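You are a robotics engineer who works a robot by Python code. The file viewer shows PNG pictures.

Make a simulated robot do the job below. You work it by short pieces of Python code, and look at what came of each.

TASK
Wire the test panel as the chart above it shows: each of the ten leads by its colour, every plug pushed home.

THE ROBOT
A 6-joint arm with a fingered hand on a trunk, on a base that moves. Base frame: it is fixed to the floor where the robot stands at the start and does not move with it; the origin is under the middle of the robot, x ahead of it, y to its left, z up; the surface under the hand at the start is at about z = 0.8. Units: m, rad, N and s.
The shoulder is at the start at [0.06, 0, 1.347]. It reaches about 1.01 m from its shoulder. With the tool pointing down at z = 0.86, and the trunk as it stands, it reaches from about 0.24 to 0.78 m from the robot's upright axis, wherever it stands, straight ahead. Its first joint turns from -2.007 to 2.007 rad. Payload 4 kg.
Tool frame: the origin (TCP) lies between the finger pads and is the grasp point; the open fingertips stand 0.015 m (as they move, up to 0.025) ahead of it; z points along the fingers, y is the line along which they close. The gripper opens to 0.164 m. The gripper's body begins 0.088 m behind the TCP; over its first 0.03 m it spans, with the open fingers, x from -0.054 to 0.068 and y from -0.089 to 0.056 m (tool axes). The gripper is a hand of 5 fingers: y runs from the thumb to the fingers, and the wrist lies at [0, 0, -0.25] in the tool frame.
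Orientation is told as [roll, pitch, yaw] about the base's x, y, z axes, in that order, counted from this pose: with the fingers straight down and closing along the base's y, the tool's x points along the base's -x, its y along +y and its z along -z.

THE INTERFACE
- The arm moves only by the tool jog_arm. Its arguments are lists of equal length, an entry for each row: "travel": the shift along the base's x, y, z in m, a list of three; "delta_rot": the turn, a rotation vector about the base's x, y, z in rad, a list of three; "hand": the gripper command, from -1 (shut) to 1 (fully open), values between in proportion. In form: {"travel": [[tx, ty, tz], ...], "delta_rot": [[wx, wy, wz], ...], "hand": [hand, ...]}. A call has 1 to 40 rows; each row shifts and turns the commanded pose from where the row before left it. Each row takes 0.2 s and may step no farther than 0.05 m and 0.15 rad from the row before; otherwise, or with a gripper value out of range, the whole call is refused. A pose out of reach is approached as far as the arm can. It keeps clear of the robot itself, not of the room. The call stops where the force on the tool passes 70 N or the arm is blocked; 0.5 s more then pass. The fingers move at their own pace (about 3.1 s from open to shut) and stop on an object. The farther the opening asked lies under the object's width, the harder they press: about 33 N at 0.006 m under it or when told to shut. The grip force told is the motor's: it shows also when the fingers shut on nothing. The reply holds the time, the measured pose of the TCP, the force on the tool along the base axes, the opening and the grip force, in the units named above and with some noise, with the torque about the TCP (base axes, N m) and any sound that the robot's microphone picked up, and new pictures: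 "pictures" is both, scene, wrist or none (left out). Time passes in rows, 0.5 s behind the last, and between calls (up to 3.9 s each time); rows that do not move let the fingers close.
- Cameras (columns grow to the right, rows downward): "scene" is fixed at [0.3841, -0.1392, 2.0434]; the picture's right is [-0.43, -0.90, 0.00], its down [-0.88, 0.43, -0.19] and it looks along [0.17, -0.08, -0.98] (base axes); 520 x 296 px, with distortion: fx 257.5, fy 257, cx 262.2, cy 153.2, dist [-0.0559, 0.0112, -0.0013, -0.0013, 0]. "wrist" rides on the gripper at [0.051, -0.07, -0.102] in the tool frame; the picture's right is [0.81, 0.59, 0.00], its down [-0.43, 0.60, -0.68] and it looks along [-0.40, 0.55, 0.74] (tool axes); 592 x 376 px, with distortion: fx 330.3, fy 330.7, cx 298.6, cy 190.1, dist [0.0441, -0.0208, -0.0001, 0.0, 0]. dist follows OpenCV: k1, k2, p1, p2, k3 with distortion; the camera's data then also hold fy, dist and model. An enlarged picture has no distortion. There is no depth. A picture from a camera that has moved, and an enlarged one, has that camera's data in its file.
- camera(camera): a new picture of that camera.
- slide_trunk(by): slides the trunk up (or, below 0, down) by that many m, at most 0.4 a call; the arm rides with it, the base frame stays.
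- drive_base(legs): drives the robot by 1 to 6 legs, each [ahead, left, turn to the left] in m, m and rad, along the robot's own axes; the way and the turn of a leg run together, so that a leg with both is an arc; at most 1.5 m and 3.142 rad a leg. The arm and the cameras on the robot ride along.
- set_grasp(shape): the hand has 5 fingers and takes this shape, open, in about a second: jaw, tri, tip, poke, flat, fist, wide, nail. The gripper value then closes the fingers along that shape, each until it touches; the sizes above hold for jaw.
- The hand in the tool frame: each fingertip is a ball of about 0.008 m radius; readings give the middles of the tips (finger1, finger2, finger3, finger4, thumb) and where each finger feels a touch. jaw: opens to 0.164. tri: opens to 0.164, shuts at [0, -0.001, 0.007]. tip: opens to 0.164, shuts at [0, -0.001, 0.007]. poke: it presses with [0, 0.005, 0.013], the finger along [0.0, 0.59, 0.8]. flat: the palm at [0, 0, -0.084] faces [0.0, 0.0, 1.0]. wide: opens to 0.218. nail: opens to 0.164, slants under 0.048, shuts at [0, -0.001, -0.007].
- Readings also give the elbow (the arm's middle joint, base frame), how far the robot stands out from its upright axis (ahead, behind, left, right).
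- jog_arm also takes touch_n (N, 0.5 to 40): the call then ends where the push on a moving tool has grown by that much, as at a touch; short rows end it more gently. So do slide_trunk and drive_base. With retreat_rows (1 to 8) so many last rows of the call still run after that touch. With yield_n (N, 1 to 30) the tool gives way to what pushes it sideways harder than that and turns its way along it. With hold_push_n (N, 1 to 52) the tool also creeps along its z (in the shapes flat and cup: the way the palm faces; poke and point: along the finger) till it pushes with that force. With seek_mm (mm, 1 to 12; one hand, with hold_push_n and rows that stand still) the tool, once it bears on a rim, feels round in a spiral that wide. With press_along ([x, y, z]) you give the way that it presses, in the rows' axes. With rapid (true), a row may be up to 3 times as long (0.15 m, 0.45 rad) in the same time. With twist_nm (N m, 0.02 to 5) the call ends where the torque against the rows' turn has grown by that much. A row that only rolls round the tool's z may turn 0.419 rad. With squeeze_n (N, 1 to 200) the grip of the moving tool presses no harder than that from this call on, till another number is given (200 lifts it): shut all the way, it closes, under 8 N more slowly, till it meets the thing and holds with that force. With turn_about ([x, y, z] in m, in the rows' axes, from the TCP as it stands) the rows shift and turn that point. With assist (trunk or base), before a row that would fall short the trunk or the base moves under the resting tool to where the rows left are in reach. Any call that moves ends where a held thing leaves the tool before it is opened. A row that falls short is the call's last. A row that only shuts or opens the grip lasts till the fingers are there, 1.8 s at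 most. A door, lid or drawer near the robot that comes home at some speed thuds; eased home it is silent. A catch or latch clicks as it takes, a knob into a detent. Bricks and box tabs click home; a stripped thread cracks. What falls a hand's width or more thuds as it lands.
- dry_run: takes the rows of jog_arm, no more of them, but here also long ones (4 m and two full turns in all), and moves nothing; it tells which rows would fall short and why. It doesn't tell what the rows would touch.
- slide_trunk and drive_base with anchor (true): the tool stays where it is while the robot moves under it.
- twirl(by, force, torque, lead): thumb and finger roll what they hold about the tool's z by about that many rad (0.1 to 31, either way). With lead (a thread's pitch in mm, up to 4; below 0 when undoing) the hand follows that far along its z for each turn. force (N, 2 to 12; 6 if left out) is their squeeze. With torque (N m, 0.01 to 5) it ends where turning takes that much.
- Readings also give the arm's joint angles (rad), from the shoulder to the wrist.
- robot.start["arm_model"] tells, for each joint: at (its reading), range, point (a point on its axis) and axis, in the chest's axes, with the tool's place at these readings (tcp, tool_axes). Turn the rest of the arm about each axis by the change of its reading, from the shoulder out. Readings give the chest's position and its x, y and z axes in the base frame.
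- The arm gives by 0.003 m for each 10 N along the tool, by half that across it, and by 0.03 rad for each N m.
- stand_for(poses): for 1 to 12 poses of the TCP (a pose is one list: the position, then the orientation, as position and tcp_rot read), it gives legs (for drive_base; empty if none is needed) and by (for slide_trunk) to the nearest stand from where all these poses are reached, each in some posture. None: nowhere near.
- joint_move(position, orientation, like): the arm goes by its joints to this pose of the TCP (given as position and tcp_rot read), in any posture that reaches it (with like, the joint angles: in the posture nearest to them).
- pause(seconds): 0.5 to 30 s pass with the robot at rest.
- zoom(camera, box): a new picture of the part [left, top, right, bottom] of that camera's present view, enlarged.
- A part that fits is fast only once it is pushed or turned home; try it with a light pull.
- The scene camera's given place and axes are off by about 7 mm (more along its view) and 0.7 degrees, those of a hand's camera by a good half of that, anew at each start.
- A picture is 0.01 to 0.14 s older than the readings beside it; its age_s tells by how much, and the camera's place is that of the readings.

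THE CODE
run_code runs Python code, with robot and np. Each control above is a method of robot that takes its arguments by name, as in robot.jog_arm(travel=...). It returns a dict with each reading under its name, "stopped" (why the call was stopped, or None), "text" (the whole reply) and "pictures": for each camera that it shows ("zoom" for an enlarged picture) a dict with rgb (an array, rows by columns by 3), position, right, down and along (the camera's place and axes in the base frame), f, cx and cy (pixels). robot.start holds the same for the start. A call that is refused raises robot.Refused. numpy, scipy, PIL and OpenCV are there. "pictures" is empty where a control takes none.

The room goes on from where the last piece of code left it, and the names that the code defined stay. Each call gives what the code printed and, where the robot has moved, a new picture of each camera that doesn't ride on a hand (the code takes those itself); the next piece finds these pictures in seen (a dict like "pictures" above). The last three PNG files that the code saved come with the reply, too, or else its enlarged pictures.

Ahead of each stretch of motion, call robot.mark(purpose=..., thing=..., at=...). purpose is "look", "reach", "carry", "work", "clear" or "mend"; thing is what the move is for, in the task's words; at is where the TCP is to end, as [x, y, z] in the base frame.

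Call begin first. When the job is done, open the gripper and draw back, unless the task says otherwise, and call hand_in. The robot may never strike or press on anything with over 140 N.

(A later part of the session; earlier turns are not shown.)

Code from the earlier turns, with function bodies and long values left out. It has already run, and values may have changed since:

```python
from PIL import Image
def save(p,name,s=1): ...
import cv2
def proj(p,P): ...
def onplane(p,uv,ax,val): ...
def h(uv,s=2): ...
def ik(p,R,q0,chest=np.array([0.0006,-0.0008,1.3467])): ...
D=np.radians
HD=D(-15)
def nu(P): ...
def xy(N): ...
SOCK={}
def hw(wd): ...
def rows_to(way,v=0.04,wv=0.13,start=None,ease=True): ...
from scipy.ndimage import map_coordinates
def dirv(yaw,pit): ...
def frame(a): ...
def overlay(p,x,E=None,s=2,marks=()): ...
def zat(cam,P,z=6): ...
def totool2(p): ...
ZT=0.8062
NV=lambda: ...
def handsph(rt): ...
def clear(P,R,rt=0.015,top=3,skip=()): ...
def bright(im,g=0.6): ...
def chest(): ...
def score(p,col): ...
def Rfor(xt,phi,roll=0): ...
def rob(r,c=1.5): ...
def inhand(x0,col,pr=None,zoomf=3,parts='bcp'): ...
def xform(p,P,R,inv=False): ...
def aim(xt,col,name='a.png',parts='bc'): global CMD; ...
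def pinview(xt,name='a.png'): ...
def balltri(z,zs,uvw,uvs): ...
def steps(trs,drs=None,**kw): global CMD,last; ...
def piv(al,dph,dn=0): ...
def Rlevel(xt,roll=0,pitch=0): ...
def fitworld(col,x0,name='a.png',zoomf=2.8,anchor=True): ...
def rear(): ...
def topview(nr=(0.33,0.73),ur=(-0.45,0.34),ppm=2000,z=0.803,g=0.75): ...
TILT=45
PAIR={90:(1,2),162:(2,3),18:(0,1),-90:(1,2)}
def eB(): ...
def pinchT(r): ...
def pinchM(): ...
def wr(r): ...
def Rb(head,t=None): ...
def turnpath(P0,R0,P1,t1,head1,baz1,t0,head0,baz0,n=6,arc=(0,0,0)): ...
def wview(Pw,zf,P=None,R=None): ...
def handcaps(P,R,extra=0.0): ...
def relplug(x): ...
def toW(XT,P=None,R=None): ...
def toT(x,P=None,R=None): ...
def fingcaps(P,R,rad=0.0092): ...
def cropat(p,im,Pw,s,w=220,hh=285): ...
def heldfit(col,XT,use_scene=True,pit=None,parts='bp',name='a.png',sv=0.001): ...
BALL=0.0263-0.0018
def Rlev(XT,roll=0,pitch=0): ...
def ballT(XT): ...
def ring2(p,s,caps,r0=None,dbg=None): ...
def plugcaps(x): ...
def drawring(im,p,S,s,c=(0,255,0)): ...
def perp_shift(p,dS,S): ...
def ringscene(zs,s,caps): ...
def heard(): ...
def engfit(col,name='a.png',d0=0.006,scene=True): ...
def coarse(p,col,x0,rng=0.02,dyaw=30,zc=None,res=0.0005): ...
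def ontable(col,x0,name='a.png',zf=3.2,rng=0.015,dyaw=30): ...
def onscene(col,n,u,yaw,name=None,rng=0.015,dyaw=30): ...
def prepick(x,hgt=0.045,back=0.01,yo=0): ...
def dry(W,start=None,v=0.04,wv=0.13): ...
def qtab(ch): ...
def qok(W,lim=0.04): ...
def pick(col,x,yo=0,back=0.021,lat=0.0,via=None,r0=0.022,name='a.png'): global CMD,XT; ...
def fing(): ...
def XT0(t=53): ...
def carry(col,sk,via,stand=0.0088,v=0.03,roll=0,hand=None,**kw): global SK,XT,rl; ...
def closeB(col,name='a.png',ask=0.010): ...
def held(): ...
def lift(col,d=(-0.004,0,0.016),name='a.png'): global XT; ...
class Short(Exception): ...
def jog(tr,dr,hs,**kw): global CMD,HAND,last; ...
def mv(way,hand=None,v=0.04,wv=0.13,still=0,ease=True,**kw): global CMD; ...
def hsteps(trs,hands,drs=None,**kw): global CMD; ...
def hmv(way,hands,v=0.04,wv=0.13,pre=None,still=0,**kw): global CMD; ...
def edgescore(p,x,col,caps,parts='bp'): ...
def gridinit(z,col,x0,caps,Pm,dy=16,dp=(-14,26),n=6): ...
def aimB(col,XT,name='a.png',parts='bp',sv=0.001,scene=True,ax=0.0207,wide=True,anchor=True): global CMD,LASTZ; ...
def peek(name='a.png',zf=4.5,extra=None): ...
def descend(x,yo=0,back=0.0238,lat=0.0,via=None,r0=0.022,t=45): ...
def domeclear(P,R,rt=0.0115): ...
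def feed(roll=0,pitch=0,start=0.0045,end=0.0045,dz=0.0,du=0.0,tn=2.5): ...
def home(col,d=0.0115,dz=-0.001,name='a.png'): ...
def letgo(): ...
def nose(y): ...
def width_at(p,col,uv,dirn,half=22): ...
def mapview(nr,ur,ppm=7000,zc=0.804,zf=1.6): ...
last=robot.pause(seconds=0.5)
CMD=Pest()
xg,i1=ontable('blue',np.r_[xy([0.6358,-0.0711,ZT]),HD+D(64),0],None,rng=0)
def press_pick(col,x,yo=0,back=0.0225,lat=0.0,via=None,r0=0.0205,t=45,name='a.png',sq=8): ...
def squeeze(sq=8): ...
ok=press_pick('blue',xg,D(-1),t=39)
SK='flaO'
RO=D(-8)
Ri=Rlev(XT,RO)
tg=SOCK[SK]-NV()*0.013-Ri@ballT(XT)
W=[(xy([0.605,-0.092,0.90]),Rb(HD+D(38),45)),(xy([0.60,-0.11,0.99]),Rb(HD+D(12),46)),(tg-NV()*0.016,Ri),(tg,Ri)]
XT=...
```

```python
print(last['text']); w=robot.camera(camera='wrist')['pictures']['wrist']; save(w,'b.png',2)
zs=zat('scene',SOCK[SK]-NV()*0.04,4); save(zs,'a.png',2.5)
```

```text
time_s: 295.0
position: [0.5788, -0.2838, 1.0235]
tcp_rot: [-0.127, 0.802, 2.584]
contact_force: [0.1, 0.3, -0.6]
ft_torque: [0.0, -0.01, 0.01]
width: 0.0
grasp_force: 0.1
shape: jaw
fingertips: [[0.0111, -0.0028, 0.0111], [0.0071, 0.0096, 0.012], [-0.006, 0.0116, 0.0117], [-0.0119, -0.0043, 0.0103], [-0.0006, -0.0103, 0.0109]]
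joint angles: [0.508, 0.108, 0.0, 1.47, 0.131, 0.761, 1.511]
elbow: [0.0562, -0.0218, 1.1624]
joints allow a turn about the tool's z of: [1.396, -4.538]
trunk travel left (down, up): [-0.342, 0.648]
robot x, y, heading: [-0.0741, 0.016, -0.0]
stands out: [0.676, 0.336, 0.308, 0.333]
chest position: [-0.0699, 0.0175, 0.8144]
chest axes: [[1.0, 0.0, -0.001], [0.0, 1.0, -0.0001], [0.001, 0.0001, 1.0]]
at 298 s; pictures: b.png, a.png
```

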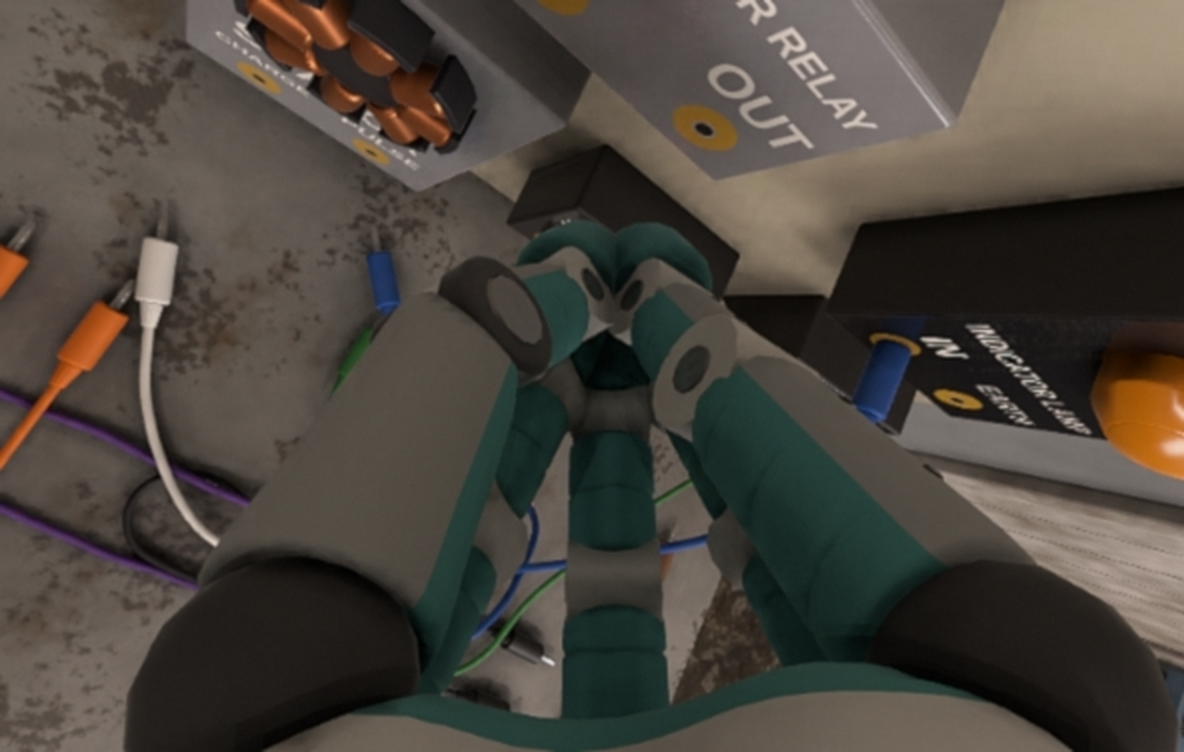

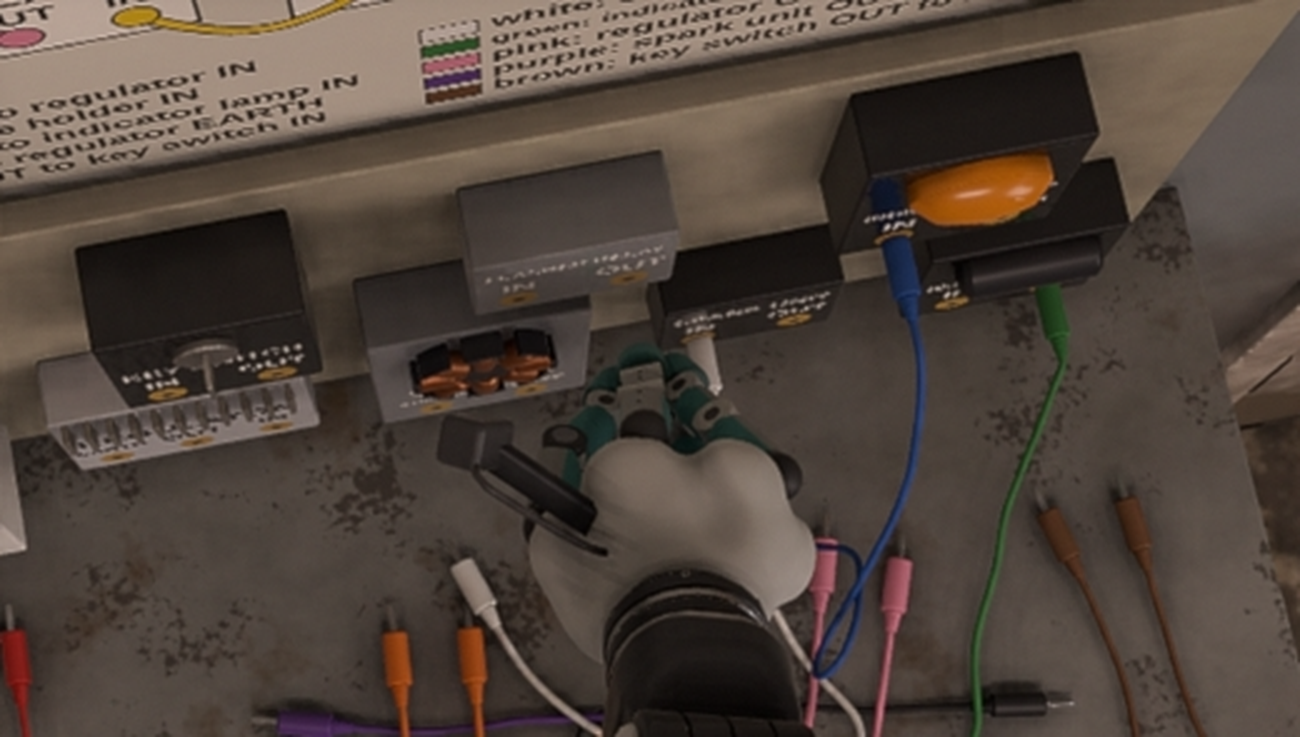

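```python
wf=xform(totool2(w),*CMD); A_=onplane(wf,h((384,305)),2,ZT)[0]; B_=onplane(wf,h((378,254)),2,ZT)[0]; d=B_-A_; print(nu((A_+B_)/2),np.degrees(np.arctan2(d[1],d[0])-HD))
x0=np.r_[(A_+B_)/2,np.arctan2(d[1],d[0]),0]
xg,i1=ontable('blue',x0,'a.png',zf=4,rng=0.01,dyaw=18)
z=wview(SOCK['lampE'],5); o=ring2(z,'lampE',fingcaps(*CMD)); z2=wview(SOCK['flaO'],4); o2=ring2(z2,'flaO',fingcaps(*CMD)); print('lampE',o and (nu(o[0]-SOCK['lampE']),o[1]),'flaO',o2 and nu(o2[0]-SOCK['flaO']))
```

```text
[ 0.6488 -0.1298  0.8062] 33.168679176821634
blue nu [ 0.6498 -0.1303  0.8064] d [ 1.  -0.5  0.2] yaw 36.2 pitch -1.1 [0] None [ 5.   5.   0.4 17.2  1.7]
lampE None flaO [-0.     -0.0021  0.0002]
at 300 s; pictures: a.png
```

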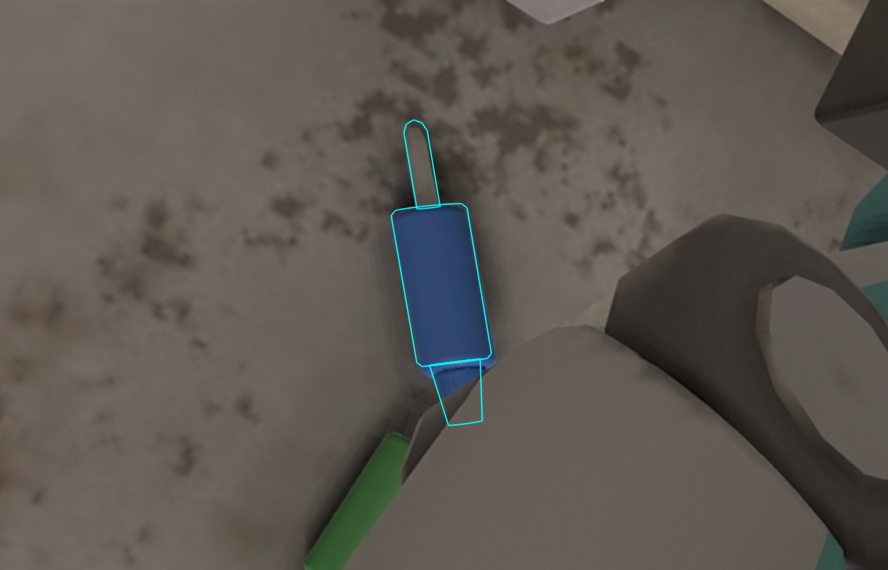

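```python
Rp=Rb(HD+D(40),45); pp=xy([0.595,-0.15,0.895]); print(clear(pp,Rp,0.036,3))
robot.mark(purpose='mend',thing='blue lead, second plug, fallen back on the table',at=list(xy([0.615,-0.155,0.83])))
hmv([(xy([0.595,-0.13,0.99]),Rb(HD+D(12),46)),(pp,Rp)],[hw(0.03),hw(0.056)],v=0.03,wv=0.12,still=2)
xg,i1=ontable('blue',xg,'a.png',zf=2.4,rng=0.02,dyaw=24)
w=robot.camera(camera='wrist')['pictures']['wrist']; Image.fromarray(bright(overlay(w,None,None,2.4),0.75)).save('b.png')
Image.fromarray(topview((0.48,0.73),(-0.32,-0.04),4000)).save('c.png')
```

```text
[(29.8, 'plug_spaI', 'f2.0'), (51.6, 'spa', 'f2.1'), (54.7, 'coils', 'f1.1')]
t 302.5 nu [ 0.5957 -0.1502  0.8933] err [ 0.7 -0.2 -1.7] F [0.1 0.7 1.4] stop None [] q [0.785, 0.321, 0.0, 1.511, 0.831, 1.148, 0.358]
blue nu [ 0.6493 -0.1309  0.8069] d [-0.5 -0.6  0.4] yaw 39.0 pitch -2.9 [71] 0.26 [0.2 0.1 0.4 0.5 1.4]
at 303 s; pictures: scene, a.png, b.png, c.png
```

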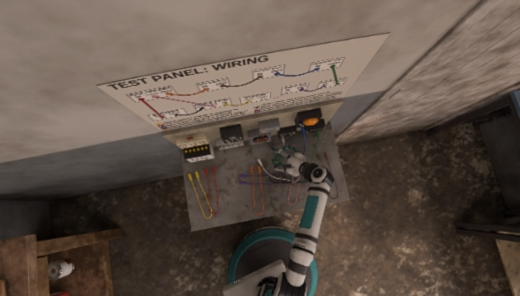

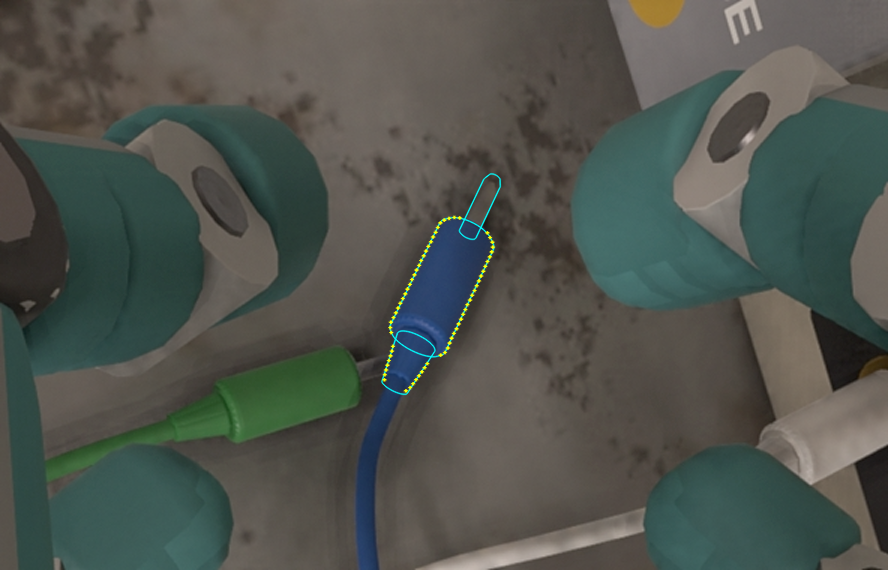

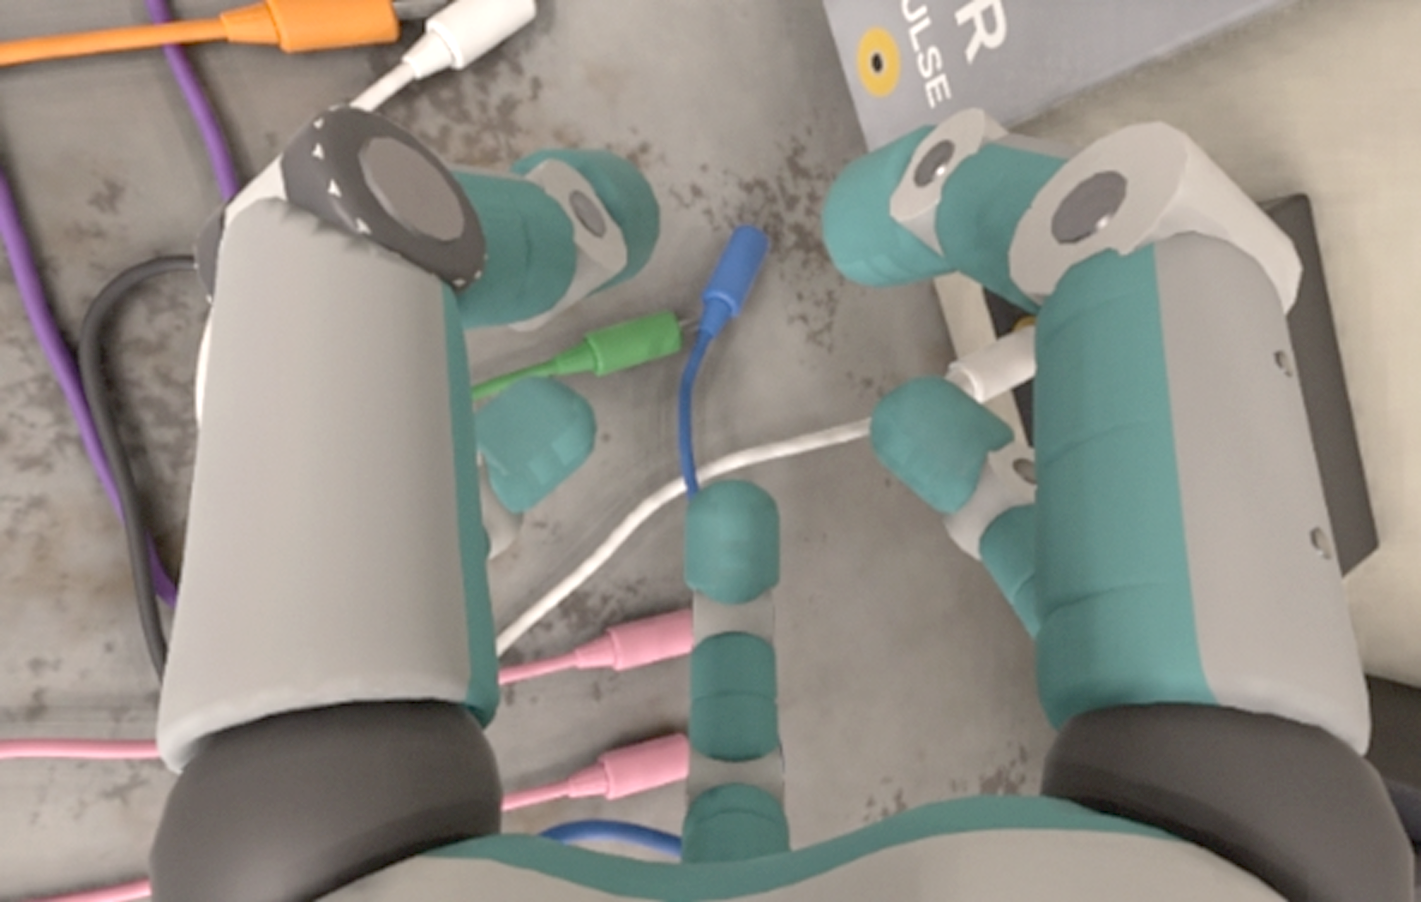

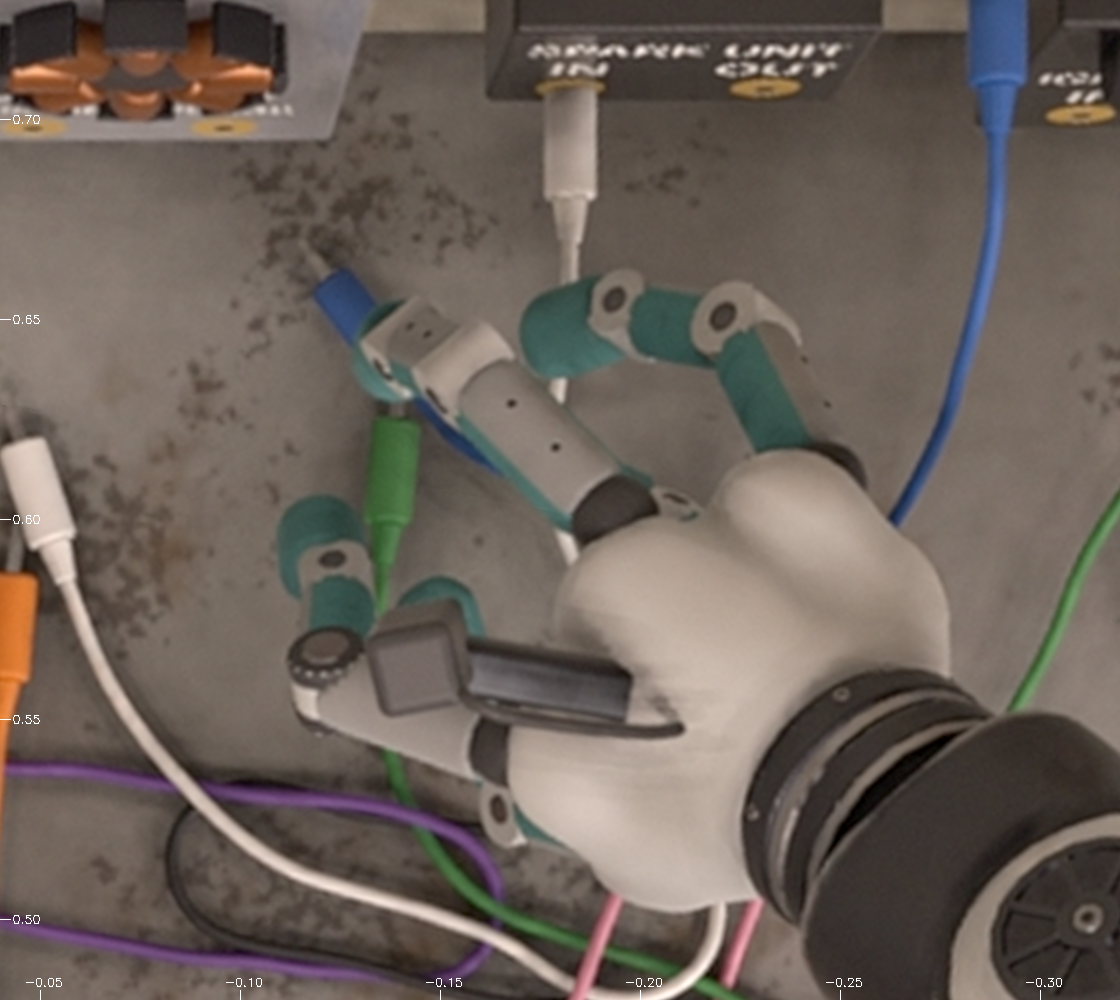

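```python
import inspect
Image.fromarray(topview(ppm=1800)).save('a.png')
p=robot.camera(camera='wrist')['pictures']['wrist']; Image.fromarray(bright(cv2.resize(p['rgb'],None,fx=2.2,fy=2.2,interpolation=cv2.INTER_CUBIC),0.75)).save('b.png')
Image.fromarray(mapview((0.57,0.70),(-0.21,-0.06))).save('c.png')
print(nu(CMD[0]),last['joint angles'],nu(xg[:3]),np.degrees(xg[3]-HD))
```

```text
[ 0.5954 -0.1501  0.8942] [0.785, 0.321, 0.0, 1.511, 0.831, 1.148, 0.358] [ 0.6493 -0.1309  0.8069] 38.96540424427116
at 303 s; pictures: a.png, b.png, c.png
```

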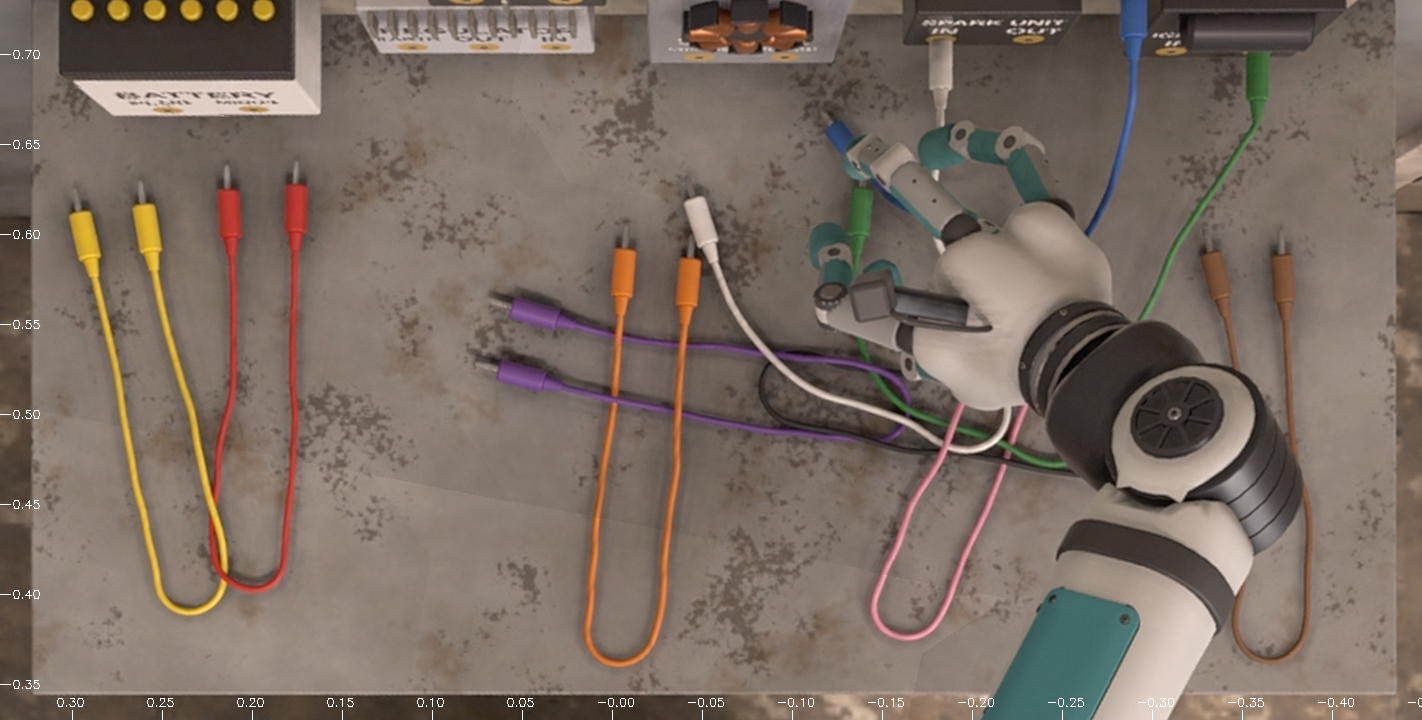

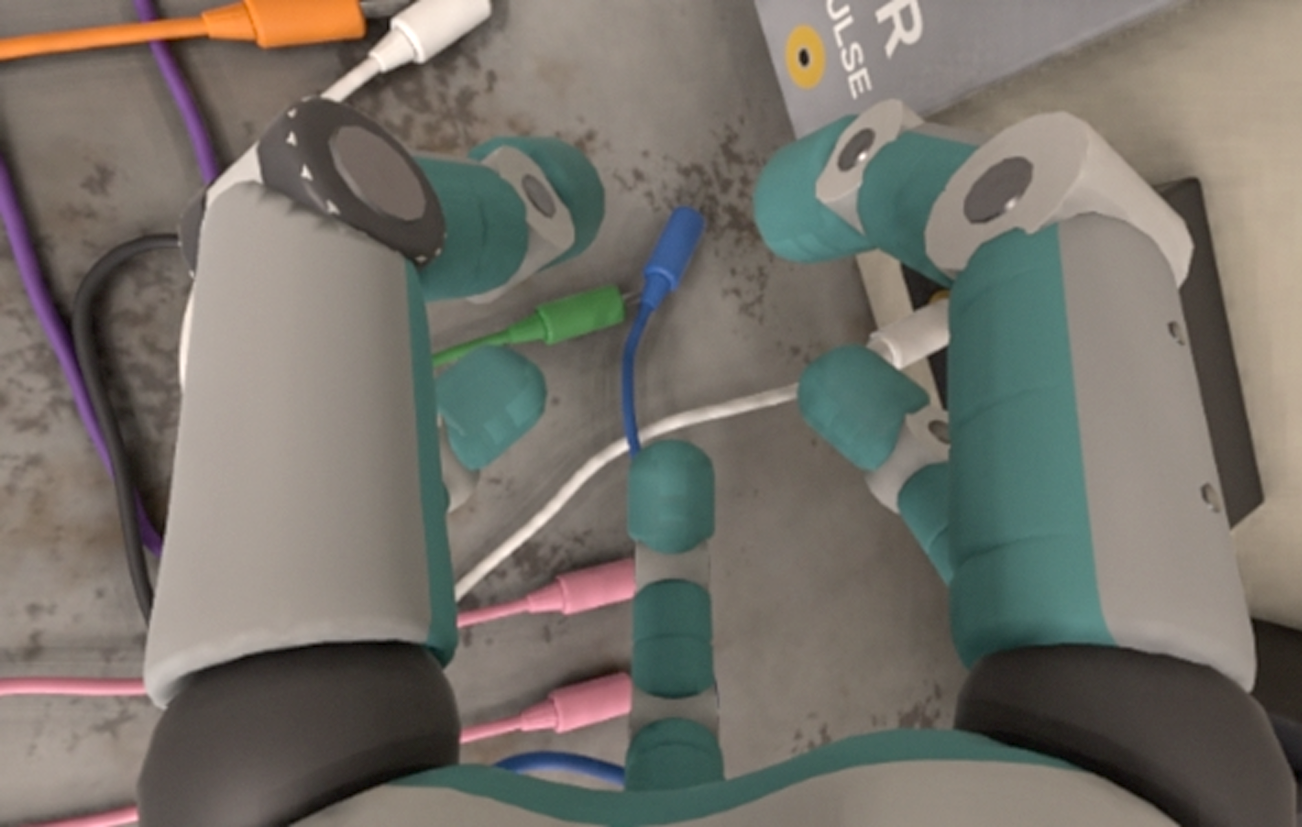

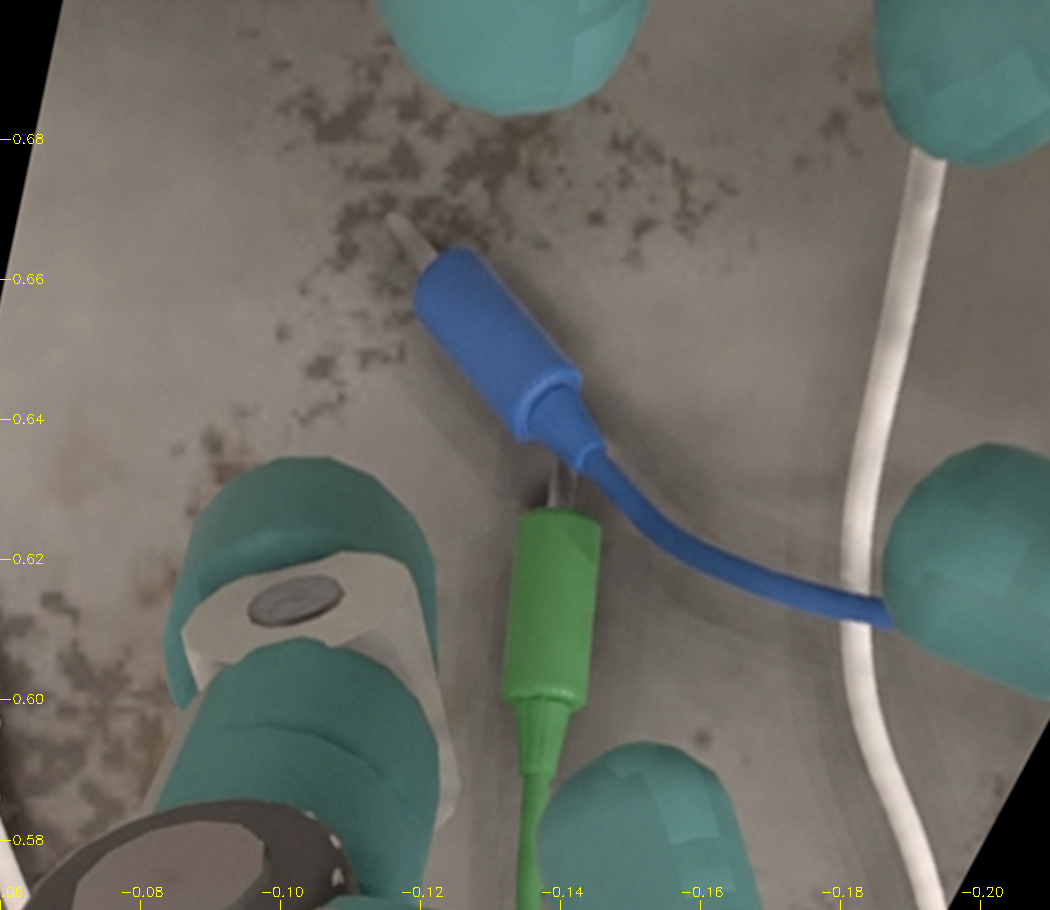

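```python
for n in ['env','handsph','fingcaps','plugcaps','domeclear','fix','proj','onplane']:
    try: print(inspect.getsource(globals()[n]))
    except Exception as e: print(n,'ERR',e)
z=wview(xy([0.62,-0.16,0.81]),2.0); print(nu(z['position']))
print(BALL,ZT,TILT,PAIR)
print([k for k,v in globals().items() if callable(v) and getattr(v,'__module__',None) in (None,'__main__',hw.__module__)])
```

```text
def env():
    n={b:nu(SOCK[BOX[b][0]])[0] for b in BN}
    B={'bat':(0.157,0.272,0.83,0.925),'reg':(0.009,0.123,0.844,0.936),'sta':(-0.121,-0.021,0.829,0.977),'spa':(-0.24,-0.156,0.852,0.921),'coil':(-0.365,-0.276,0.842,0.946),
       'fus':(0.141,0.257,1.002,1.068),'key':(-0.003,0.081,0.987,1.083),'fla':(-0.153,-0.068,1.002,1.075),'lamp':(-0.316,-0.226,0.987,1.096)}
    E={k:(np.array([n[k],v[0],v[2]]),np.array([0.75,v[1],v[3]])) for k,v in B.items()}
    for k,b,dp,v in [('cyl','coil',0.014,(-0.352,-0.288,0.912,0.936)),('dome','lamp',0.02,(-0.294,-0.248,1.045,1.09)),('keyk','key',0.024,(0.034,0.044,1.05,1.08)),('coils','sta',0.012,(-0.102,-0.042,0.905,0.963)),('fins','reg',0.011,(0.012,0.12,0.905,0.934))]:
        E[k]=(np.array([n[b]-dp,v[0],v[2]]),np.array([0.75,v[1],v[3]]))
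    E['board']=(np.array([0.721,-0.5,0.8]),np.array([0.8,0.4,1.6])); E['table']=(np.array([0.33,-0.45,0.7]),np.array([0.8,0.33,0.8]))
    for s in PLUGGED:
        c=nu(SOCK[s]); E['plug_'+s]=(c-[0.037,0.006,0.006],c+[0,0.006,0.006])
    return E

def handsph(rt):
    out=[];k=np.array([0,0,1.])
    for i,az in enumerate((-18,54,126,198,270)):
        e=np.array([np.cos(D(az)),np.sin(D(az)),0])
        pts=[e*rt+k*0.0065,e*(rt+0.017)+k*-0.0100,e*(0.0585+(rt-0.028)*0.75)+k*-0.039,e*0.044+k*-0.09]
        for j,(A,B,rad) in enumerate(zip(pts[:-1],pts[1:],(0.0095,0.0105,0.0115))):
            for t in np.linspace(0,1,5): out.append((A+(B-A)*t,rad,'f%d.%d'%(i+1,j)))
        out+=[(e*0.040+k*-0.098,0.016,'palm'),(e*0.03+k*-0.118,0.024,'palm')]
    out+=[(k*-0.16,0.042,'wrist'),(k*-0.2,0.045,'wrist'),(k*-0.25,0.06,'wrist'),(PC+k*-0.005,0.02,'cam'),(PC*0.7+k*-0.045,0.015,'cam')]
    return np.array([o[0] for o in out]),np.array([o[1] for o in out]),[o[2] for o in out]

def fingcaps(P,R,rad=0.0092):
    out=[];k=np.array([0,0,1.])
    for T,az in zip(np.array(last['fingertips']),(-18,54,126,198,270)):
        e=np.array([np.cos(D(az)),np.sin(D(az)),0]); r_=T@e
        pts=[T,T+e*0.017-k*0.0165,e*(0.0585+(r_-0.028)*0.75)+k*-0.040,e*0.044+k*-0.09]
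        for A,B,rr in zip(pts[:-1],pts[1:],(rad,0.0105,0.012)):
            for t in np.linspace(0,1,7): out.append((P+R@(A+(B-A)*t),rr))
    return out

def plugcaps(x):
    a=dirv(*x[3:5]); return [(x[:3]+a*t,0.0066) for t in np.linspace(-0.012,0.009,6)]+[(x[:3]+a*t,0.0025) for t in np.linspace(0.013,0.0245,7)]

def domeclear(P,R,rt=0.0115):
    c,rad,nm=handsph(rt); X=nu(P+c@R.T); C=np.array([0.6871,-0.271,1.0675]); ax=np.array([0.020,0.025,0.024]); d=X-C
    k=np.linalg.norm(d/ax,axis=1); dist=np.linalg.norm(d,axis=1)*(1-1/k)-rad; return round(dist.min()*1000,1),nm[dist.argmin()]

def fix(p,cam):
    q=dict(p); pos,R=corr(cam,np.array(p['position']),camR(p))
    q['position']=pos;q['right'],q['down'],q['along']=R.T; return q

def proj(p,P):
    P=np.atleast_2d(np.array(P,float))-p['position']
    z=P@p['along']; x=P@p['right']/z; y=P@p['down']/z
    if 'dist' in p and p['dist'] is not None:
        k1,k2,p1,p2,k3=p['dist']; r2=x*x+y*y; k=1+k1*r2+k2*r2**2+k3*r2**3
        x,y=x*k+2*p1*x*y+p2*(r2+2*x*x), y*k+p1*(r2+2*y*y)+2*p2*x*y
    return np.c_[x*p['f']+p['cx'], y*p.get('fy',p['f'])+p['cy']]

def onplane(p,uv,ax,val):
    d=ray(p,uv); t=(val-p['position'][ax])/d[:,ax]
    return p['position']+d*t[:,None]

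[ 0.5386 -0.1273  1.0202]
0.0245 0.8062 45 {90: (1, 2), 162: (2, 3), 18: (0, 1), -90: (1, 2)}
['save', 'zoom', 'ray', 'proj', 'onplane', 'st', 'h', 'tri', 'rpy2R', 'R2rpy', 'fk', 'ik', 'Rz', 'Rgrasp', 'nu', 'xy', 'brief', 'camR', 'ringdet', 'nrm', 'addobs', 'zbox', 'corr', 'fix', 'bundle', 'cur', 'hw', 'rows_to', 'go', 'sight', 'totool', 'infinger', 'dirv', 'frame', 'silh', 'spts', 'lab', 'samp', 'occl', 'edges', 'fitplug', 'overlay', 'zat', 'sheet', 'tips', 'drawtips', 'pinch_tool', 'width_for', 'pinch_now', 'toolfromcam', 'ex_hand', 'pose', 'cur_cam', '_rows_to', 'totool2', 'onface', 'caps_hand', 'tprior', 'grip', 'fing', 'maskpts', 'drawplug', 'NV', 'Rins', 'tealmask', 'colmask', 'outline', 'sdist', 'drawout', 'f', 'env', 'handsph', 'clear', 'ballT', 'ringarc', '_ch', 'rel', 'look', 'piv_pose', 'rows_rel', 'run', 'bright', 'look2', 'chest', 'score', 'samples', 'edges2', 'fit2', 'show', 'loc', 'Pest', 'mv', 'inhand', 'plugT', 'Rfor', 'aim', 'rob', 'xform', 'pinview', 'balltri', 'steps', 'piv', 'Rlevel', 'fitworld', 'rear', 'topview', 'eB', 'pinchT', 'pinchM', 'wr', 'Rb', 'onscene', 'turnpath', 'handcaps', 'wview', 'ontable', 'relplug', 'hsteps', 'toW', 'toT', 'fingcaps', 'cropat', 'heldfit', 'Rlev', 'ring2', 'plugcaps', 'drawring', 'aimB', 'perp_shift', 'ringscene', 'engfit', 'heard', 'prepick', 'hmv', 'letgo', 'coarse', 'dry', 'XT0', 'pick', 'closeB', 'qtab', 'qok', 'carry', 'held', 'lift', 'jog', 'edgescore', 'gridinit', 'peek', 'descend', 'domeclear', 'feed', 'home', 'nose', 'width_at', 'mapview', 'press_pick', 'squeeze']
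at 303 s; pictures: 1097_zoom.png
```

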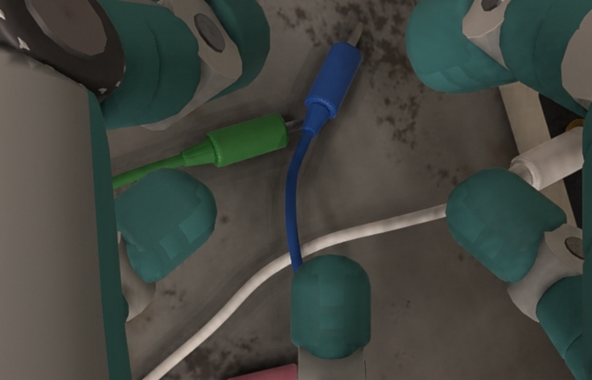

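```python
zs=zat('scene',xy([0.62,-0.16,0.81]),6); Image.fromarray(bright(overlay(zs,None,None,2.5),0.8)).save('a.png'); print(nu(zs['position']),zs['rgb'].shape)
```

```text
[ 0.4096 -0.0321  2.0322] (295, 520, 3)
at 303 s; pictures: a.png
```

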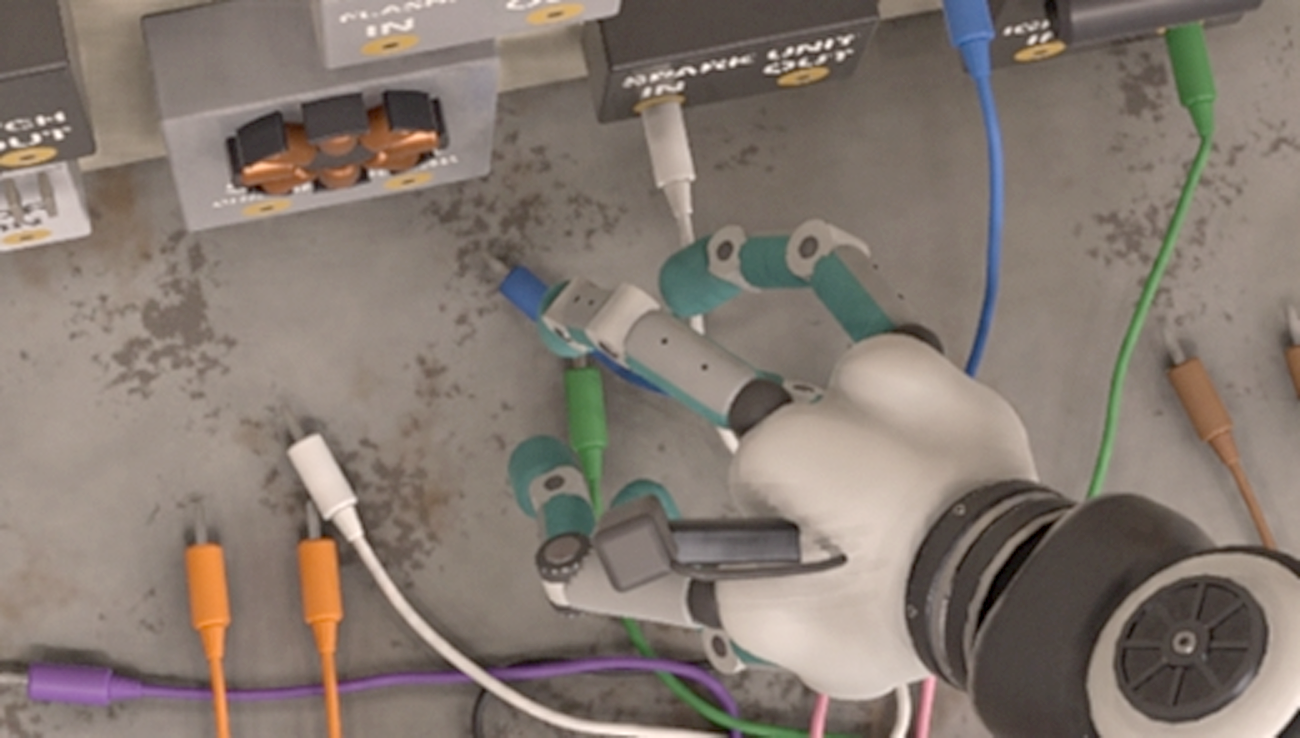

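```python
def ridge(p,col,uv,w=9,step=4):
    """centre line of a cord near the picture polyline uv"""
    S=score(p,col).astype(np.float32); uv=np.array(uv,float); L=np.r_[0,np.cumsum(np.linalg.norm(np.diff(uv,axis=0),axis=1))]; s=np.arange(0,L[-1],step)
    C=np.c_[np.interp(s,L,uv[:,0]),np.interp(s,L,uv[:,1])]; T=np.gradient(C,axis=0); T/=np.linalg.norm(T,axis=1)[:,None]; N=np.c_[-T[:,1],T[:,0]]; g=np.arange(-w,w+.1,0.5); out=[]
    for c,n in zip(C,N):
        q=c+g[:,None]*n; v=map_coordinates(S,[q[:,1],q[:,0]],order=1,mode='nearest'); th=(v.max()+np.percentile(v,15))/2; k=np.clip(v-th,0,None)>0; out.append(c+n*g[k].mean())
    return np.array(out)
zw=wview(xy([0.62,-0.16,0.81]),2.0)
rw=ridge(zw,'blue',[(308,138),(297,165),(292,200),(292,235),(296,262)],10)
rs=ridge(zs,'blue',np.array([(607,364),(630,377),(652,386)])/2.5,6,2)
g1w,_=ontable('green',np.r_[xy([0.612,-0.138,ZT]),HD-D(3),0],None,rng=0); g1s,_=onscene('green',0.612,-0.138,-3,None,rng=0)
print('scene-wrist',nu(g1s[:3]-g1w[:3])*1000)
zs2=xform(zs,g1w[:3]-g1s[:3],np.eye(3))
for q in rs:
    best=min((np.min(np.linalg.norm(np.vstack([rw[:-1]+(rw[1:]-rw[:-1])*t for t in np.linspace(0,1,9)])-proj(zw,onplane(zs2,q[None],2,zz))[0],axis=1)),zz) for zz in np.arange(0.80,0.86,0.0005))
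    print(np.round(nu(onplane(zs2,q[None],2,best[1])[0]),4),round(best[0],2))
for zz in (0.805,0.815,0.825): print(zz,np.round(nu(onplane(zw,rw[::4],2,zz))[:,:2],3).tolist())
rww=ridge(zw,'white',[(440,212),(380,225),(320,247),(270,272),(220,320),(160,372)],10)
for zz in (0.805,0.82,0.84): print('white',zz,np.round(nu(onplane(zw,rww[::10],2,zz))[:,:2],3).tolist())
```

```text
green nu [ 0.6118 -0.1387  0.8066] d [-0.2 -0.7  0.4] yaw -5.3 pitch -1.4 [72] 0.34 [0.1 0.1 0.4 0.2 1.5]
green nu [ 0.612  -0.1378  0.8065] yaw -5.5 [72] 0.35 [0.2 0.1 0.4 0.4 1.7]
scene-wrist [ 0.1115  0.8891 -0.1608]
[ 0.623  -0.1481  0.818 ] 0.14
[ 0.6215 -0.149   0.819 ] 0.11
[ 0.6201 -0.1499  0.82  ] 0.06
[ 0.6192 -0.1513  0.819 ] 0.16
[ 0.6181 -0.1524  0.8195] 0.14
[ 0.6165 -0.1533  0.8215] 0.21
[ 0.6156 -0.1546  0.8215] 0.12
[ 0.6143 -0.1557  0.8225] 0.2
[ 0.6133 -0.157   0.8235] 0.16
[ 0.6115 -0.1578  0.8265] 0.08
[ 0.6105 -0.159   0.8275] 0.14
0.805 [[0.633, -0.146], [0.629, -0.149], [0.624, -0.154], [0.621, -0.158], [0.619, -0.163], [0.617, -0.168], [0.615, -0.174], [0.613, -0.179]]
0.815 [[0.628, -0.145], [0.624, -0.148], [0.62, -0.152], [0.617, -0.157], [0.615, -0.162], [0.613, -0.167], [0.611, -0.172], [0.61, -0.177]]
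0.825 [[0.624, -0.144], [0.62, -0.147], [0.616, -0.151], [0.613, -0.155], [0.611, -0.16], [0.609, -0.165], [0.608, -0.169], [0.606, -0.174]]
white 0.805 [[0.675, -0.193], [0.657, -0.189], [0.641, -0.185], [0.625, -0.182], [0.61, -0.182], [0.595, -0.184], [0.583, -0.189], [0.57, -0.193], [0.558, -0.196]]
white 0.82 [[0.665, -0.188], [0.649, -0.185], [0.634, -0.181], [0.619, -0.179], [0.605, -0.178], [0.591, -0.18], [0.58, -0.185], [0.568, -0.188], [0.557, -0.191]]
white 0.84 [[0.652, -0.182], [0.638, -0.179], [0.624, -0.176], [0.611, -0.173], [0.598, -0.173], [0.586, -0.175], [0.576, -0.179], [0.565, -0.182], [0.555, -0.185]]
at 303 s; pictures: 1101_zoom.png, 1103_zoom.png, 1105_zoom.png
```

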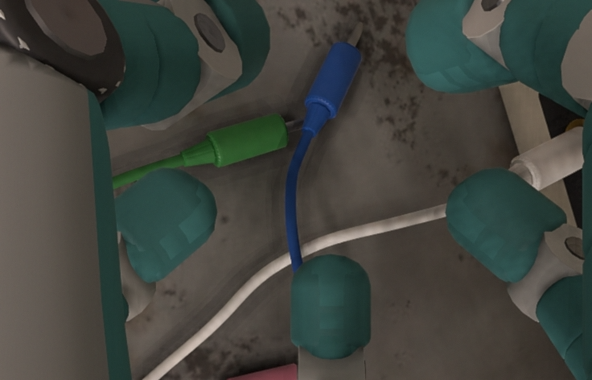

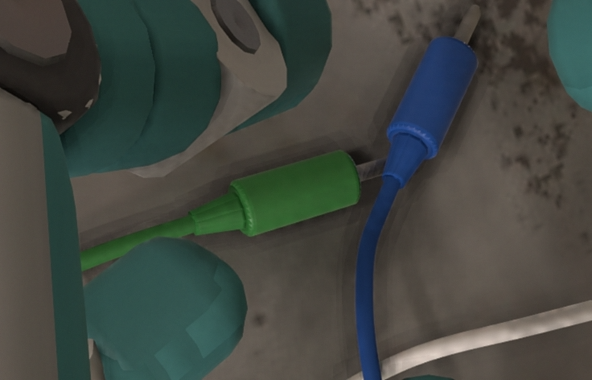

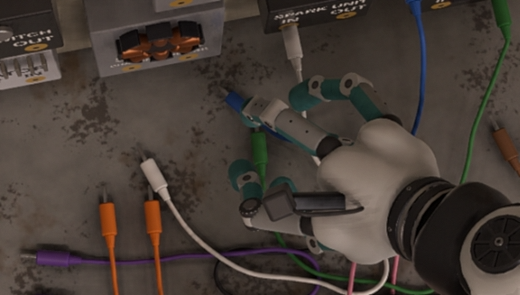

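```python
def poly(pts,r,step=0.003):
    pts=xy(np.array(pts,float)); L=np.r_[0,np.cumsum(np.linalg.norm(np.diff(pts,axis=0),axis=1))]; s=np.arange(0,L[-1],step)
    return [(np.array([np.interp(t,L,pts[:,k]) for k in range(3)]),r) for t in s]
def obclear(P,R,rt,caps):
    c,rad,nm=handsph(rt); X=P+c@R.T; C=np.array([a for a,b in caps]); r=np.array([b for a,b in caps]); d=np.linalg.norm(X[:,None]-C[None],axis=2)-rad[:,None]-r[None]; i=np.unravel_index(d.argmin(),d.shape); return round(float(d[i])*1000,1),nm[i[0]]
Wc=poly([(0.656,-0.175,0.866),(0.638,-0.176,0.852),(0.612,-0.176,0.825),(0.588,-0.181,0.812),(0.56,-0.194,0.805)],0.0021)
G1=plugcaps(g1w)
for pc in [(0.6192,-0.1513,0.8195),(0.6165,-0.1533,0.8215)]:
  for hd in (30,38,46):
    for t in (40,45,52):
        R=Rb(HD+D(hd),t); P=xy(pc)-R@pinchT(0.0205); q,e=ik(P,R,np.array(last['joint angles']),chest())
        print(pc,hd,t,clear(P,R,0.0205,2),'g1',obclear(P,R,0.0205,G1),'white',obclear(P,R,0.0205,Wc),np.round(q[[1,5]],2))
```

```text
(0.6192, -0.1513, 0.8195) 30 40 [(1.2, 'plug_spaI', 'f2.1'), (10.4, 'table', 'f3.0')] g1 (-2.6, 'f4.0') white (-7.9, 'f3.0') [0.37 0.92]
(0.6192, -0.1513, 0.8195) 30 45 [(4.0, 'plug_spaI', 'f2.1'), (10.4, 'table', 'f3.0')] g1 (-2.7, 'f4.0') white (-7.8, 'f2.1') [0.36 0.9 ]
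(0.6192, -0.1513, 0.8195) 30 52 [(7.0, 'plug_spaI', 'f2.1'), (8.6, 'table', 'f3.1')] g1 (-2.7, 'f4.0') white (-8.1, 'f2.1') [0.34 0.89]
(0.6192, -0.1513, 0.8195) 38 40 [(-2.7, 'plug_spaI', 'f2.1'), (10.4, 'table', 'f3.0')] g1 (-2.4, 'f4.0') white (-8.8, 'f2.1') [0.42 1.04]
(0.6192, -0.1513, 0.8195) 38 45 [(-0.4, 'plug_spaI', 'f2.1'), (10.4, 'table', 'f3.0')] g1 (-2.4, 'f4.0') white (-7.9, 'f2.1') [0.41 1.03]
(0.6192, -0.1513, 0.8195) 38 52 [(3.3, 'plug_spaI', 'f2.1'), (8.6, 'table', 'f3.1')] g1 (-2.5, 'f4.0') white (-8.7, 'f2.1') [0.41 1.03]
(0.6192, -0.1513, 0.8195) 46 40 [(-6.8, 'plug_spaI', 'f2.1'), (10.4, 'table', 'f3.0')] g1 (-2.0, 'f4.0') white (-8.7, 'f2.1') [0.48 1.16]
(0.6192, -0.1513, 0.8195) 46 45 [(-4.1, 'plug_spaI', 'f2.1'), (10.4, 'table', 'f3.0')] g1 (-2.0, 'f4.0') white (-9.3, 'f2.1') [0.48 1.15]
(0.6192, -0.1513, 0.8195) 46 52 [(-0.9, 'plug_spaI', 'f2.1'), (8.6, 'table', 'f3.1')] g1 (-2.0, 'f4.0') white (-8.6, 'f2.1') [0.48 1.16]
(0.6165, -0.1533, 0.8215) 30 40 [(3.8, 'plug_spaI', 'f2.1'), (12.4, 'table', 'f3.0')] g1 (-0.1, 'f4.0') white (-9.2, 'f3.0') [0.36 0.93]
(0.6165, -0.1533, 0.8215) 30 45 [(5.8, 'plug_spaI', 'f2.1'), (12.4, 'table', 'f3.0')] g1 (-0.2, 'f4.0') white (-8.5, 'f3.0') [0.35 0.9 ]
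(0.6165, -0.1533, 0.8215) 30 52 [(8.8, 'plug_spaI', 'f2.1'), (10.6, 'table', 'f3.1')] g1 (-0.3, 'f4.0') white (-9.9, 'f2.0') [0.34 0.89]
(0.6165, -0.1533, 0.8215) 38 40 [(-0.6, 'plug_spaI', 'f2.1'), (12.4, 'table', 'f3.0')] g1 (0.1, 'f4.0') white (-8.1, 'f2.1') [0.42 1.05]
(0.6165, -0.1533, 0.8215) 38 45 [(2.0, 'plug_spaI', 'f2.1'), (12.4, 'table', 'f3.0')] g1 (0.1, 'f4.0') white (-9.3, 'f2.1') [0.41 1.03]
(0.6165, -0.1533, 0.8215) 38 52 [(5.1, 'plug_spaI', 'f2.1'), (10.6, 'table', 'f3.1')] g1 (0.0, 'f4.0') white (-9.3, 'f2.1') [0.4  1.03]
(0.6165, -0.1533, 0.8215) 46 40 [(-4.1, 'plug_spaI', 'f2.1'), (12.4, 'table', 'f3.0')] g1 (0.5, 'f4.0') white (-10.9, 'f2.1') [0.48 1.16]
(0.6165, -0.1533, 0.8215) 46 45 [(-1.8, 'plug_spaI', 'f2.1'), (12.4, 'table', 'f3.0')] g1 (0.5, 'f4.0') white (-9.9, 'f2.1') [0.47 1.16]
(0.6165, -0.1533, 0.8215) 46 52 [(1.4, 'plug_spaI', 'f2.1'), (10.6, 'table', 'f3.1')] g1 (0.5, 'f4.0') white (-9.8, 'f2.1') [0.47 1.17]
at 303 s; pictures: none, as the robot has not moved
```

```python
def handview(name='a.png',zf=2.6,off=(0,0,0)):
    Pm=CMD[0]+CMD[1]@pinchM()+np.array(off); z=wview(Pm,zf); zs=zat('scene',Pm,6)
    i1=bright(overlay(z,None,None,1.5,marks=[Pm]),0.8); i2=cropat(zs,bright(overlay(zs,None,None,4,marks=[Pm]),0.85),Pm,4,260,282)
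    Image.fromarray(np.hstack([i1[:564],i2[:564]])).save(name); return z,zs
R=Rb(HD+D(40),49); pc=xy([0.6165,-0.1533,0.8210]); P=pc-R@pinchT(0.0205)
robot.mark(purpose='mend',thing='blue lead, second plug: pinch its cord to draw it off the green plug',at=P.tolist())
W=[(P+[0,0,0.028]-dirv(HD+D(40),0)*0.004,R),(P+[0,0,0.010],R),(P,R)]
hmv(W,[hw(0.046),hw(0.036),hw(0.028),hw(0.025)],v=0.012,still=1,touch_n=6); fing(); handview();
```

```text
t 305.8 nu [ 0.6203 -0.1498  0.8462] err [-0.5 -0.1  8.1] F [-0.8  0.2  3.7] stop stopped in row 8: the force on the tool changed by as much as was asked; the commanded pose now lies on the row's line, as far along as the tool got [] q [0.78, 0.403, 0.0, 1.548, 0.953, 1.059, 0.213]
Traceback (most recent call last):
  File "code165", line 8, in <module>
    hmv(W,[hw(0.046),hw(0.036),hw(0.028),hw(0.025)],v=0.012,still=1,touch_n=6); fing(); handview();
    ~~~^^^^^^^^^^^^^^^^^^^^^^^^^^^^^^^^^^^^^^^^^^^^^^^^^^^^^^^^^^^^^^^^^^^^^^^
  File "code113", line 32, in hmv
    if last['stopped']: raise Short('stopped')
                        ^^^^^^^^^^^^^^^^^^^^^^
Short: stopped
at 306 s; pictures: scene
```

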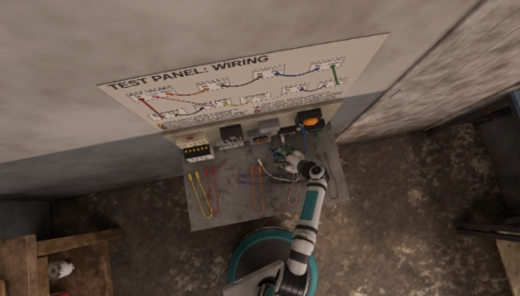

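```python
fing(); print(last['text']); handview(zf=1.8); print(nu(CMD[0]+CMD[1]@pinchM()))
for c in last.get('touch') or []:
    if c is not None: print('touch at',nu(CMD[0]+CMD[1]@np.array(c)))
```

```text
r [19.8 20.7 20.2 21.  20. ] z [6.2 7.5 6.8 6.9 6.8] pair gap 23.8 w 0.0248 g 0.0 touch(fwd,left,up) 
time_s: 305.8
position: [0.5634, -0.2996, 0.8462]
tcp_rot: [-0.324, 0.814, 3.14]
contact_force: [-0.7, 0.4, 3.7]
ft_torque: [-0.1, -0.12, 0.0]
width: 0.0248
grasp_force: 0.0
shape: jaw
fingertips: [[0.0188, -0.0063, 0.0062], [0.0127, 0.0163, 0.0075], [-0.0116, 0.0165, 0.0068], [-0.0202, -0.0057, 0.0069], [0.0, -0.02, 0.0068]]
joint angles: [0.78, 0.403, 0.0, 1.548, 0.953, 1.059, 0.213]
elbow: [0.1114, -0.104, 1.1272]
joints allow a turn about the tool's z of: [2.793, -3.142]
trunk travel left (down, up): [-0.343, 0.647]
robot x, y, heading: [-0.0741, 0.016, -0.0]
stands out: [0.665, 0.336, 0.308, 0.453]
chest position: [-0.0701, 0.0172, 0.8144]
chest axes: [[1.0, 0.0, -0.0007], [0.0, 1.0, 0.0003], [0.0007, -0.0003, 1.0]]
stopped in row 8: the force on the tool changed by as much as was asked; the commanded pose now lies on the row's line, as far along as the tool got
[ 0.6162 -0.1538  0.829 ]
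at 306 s; pictures: a.png
```

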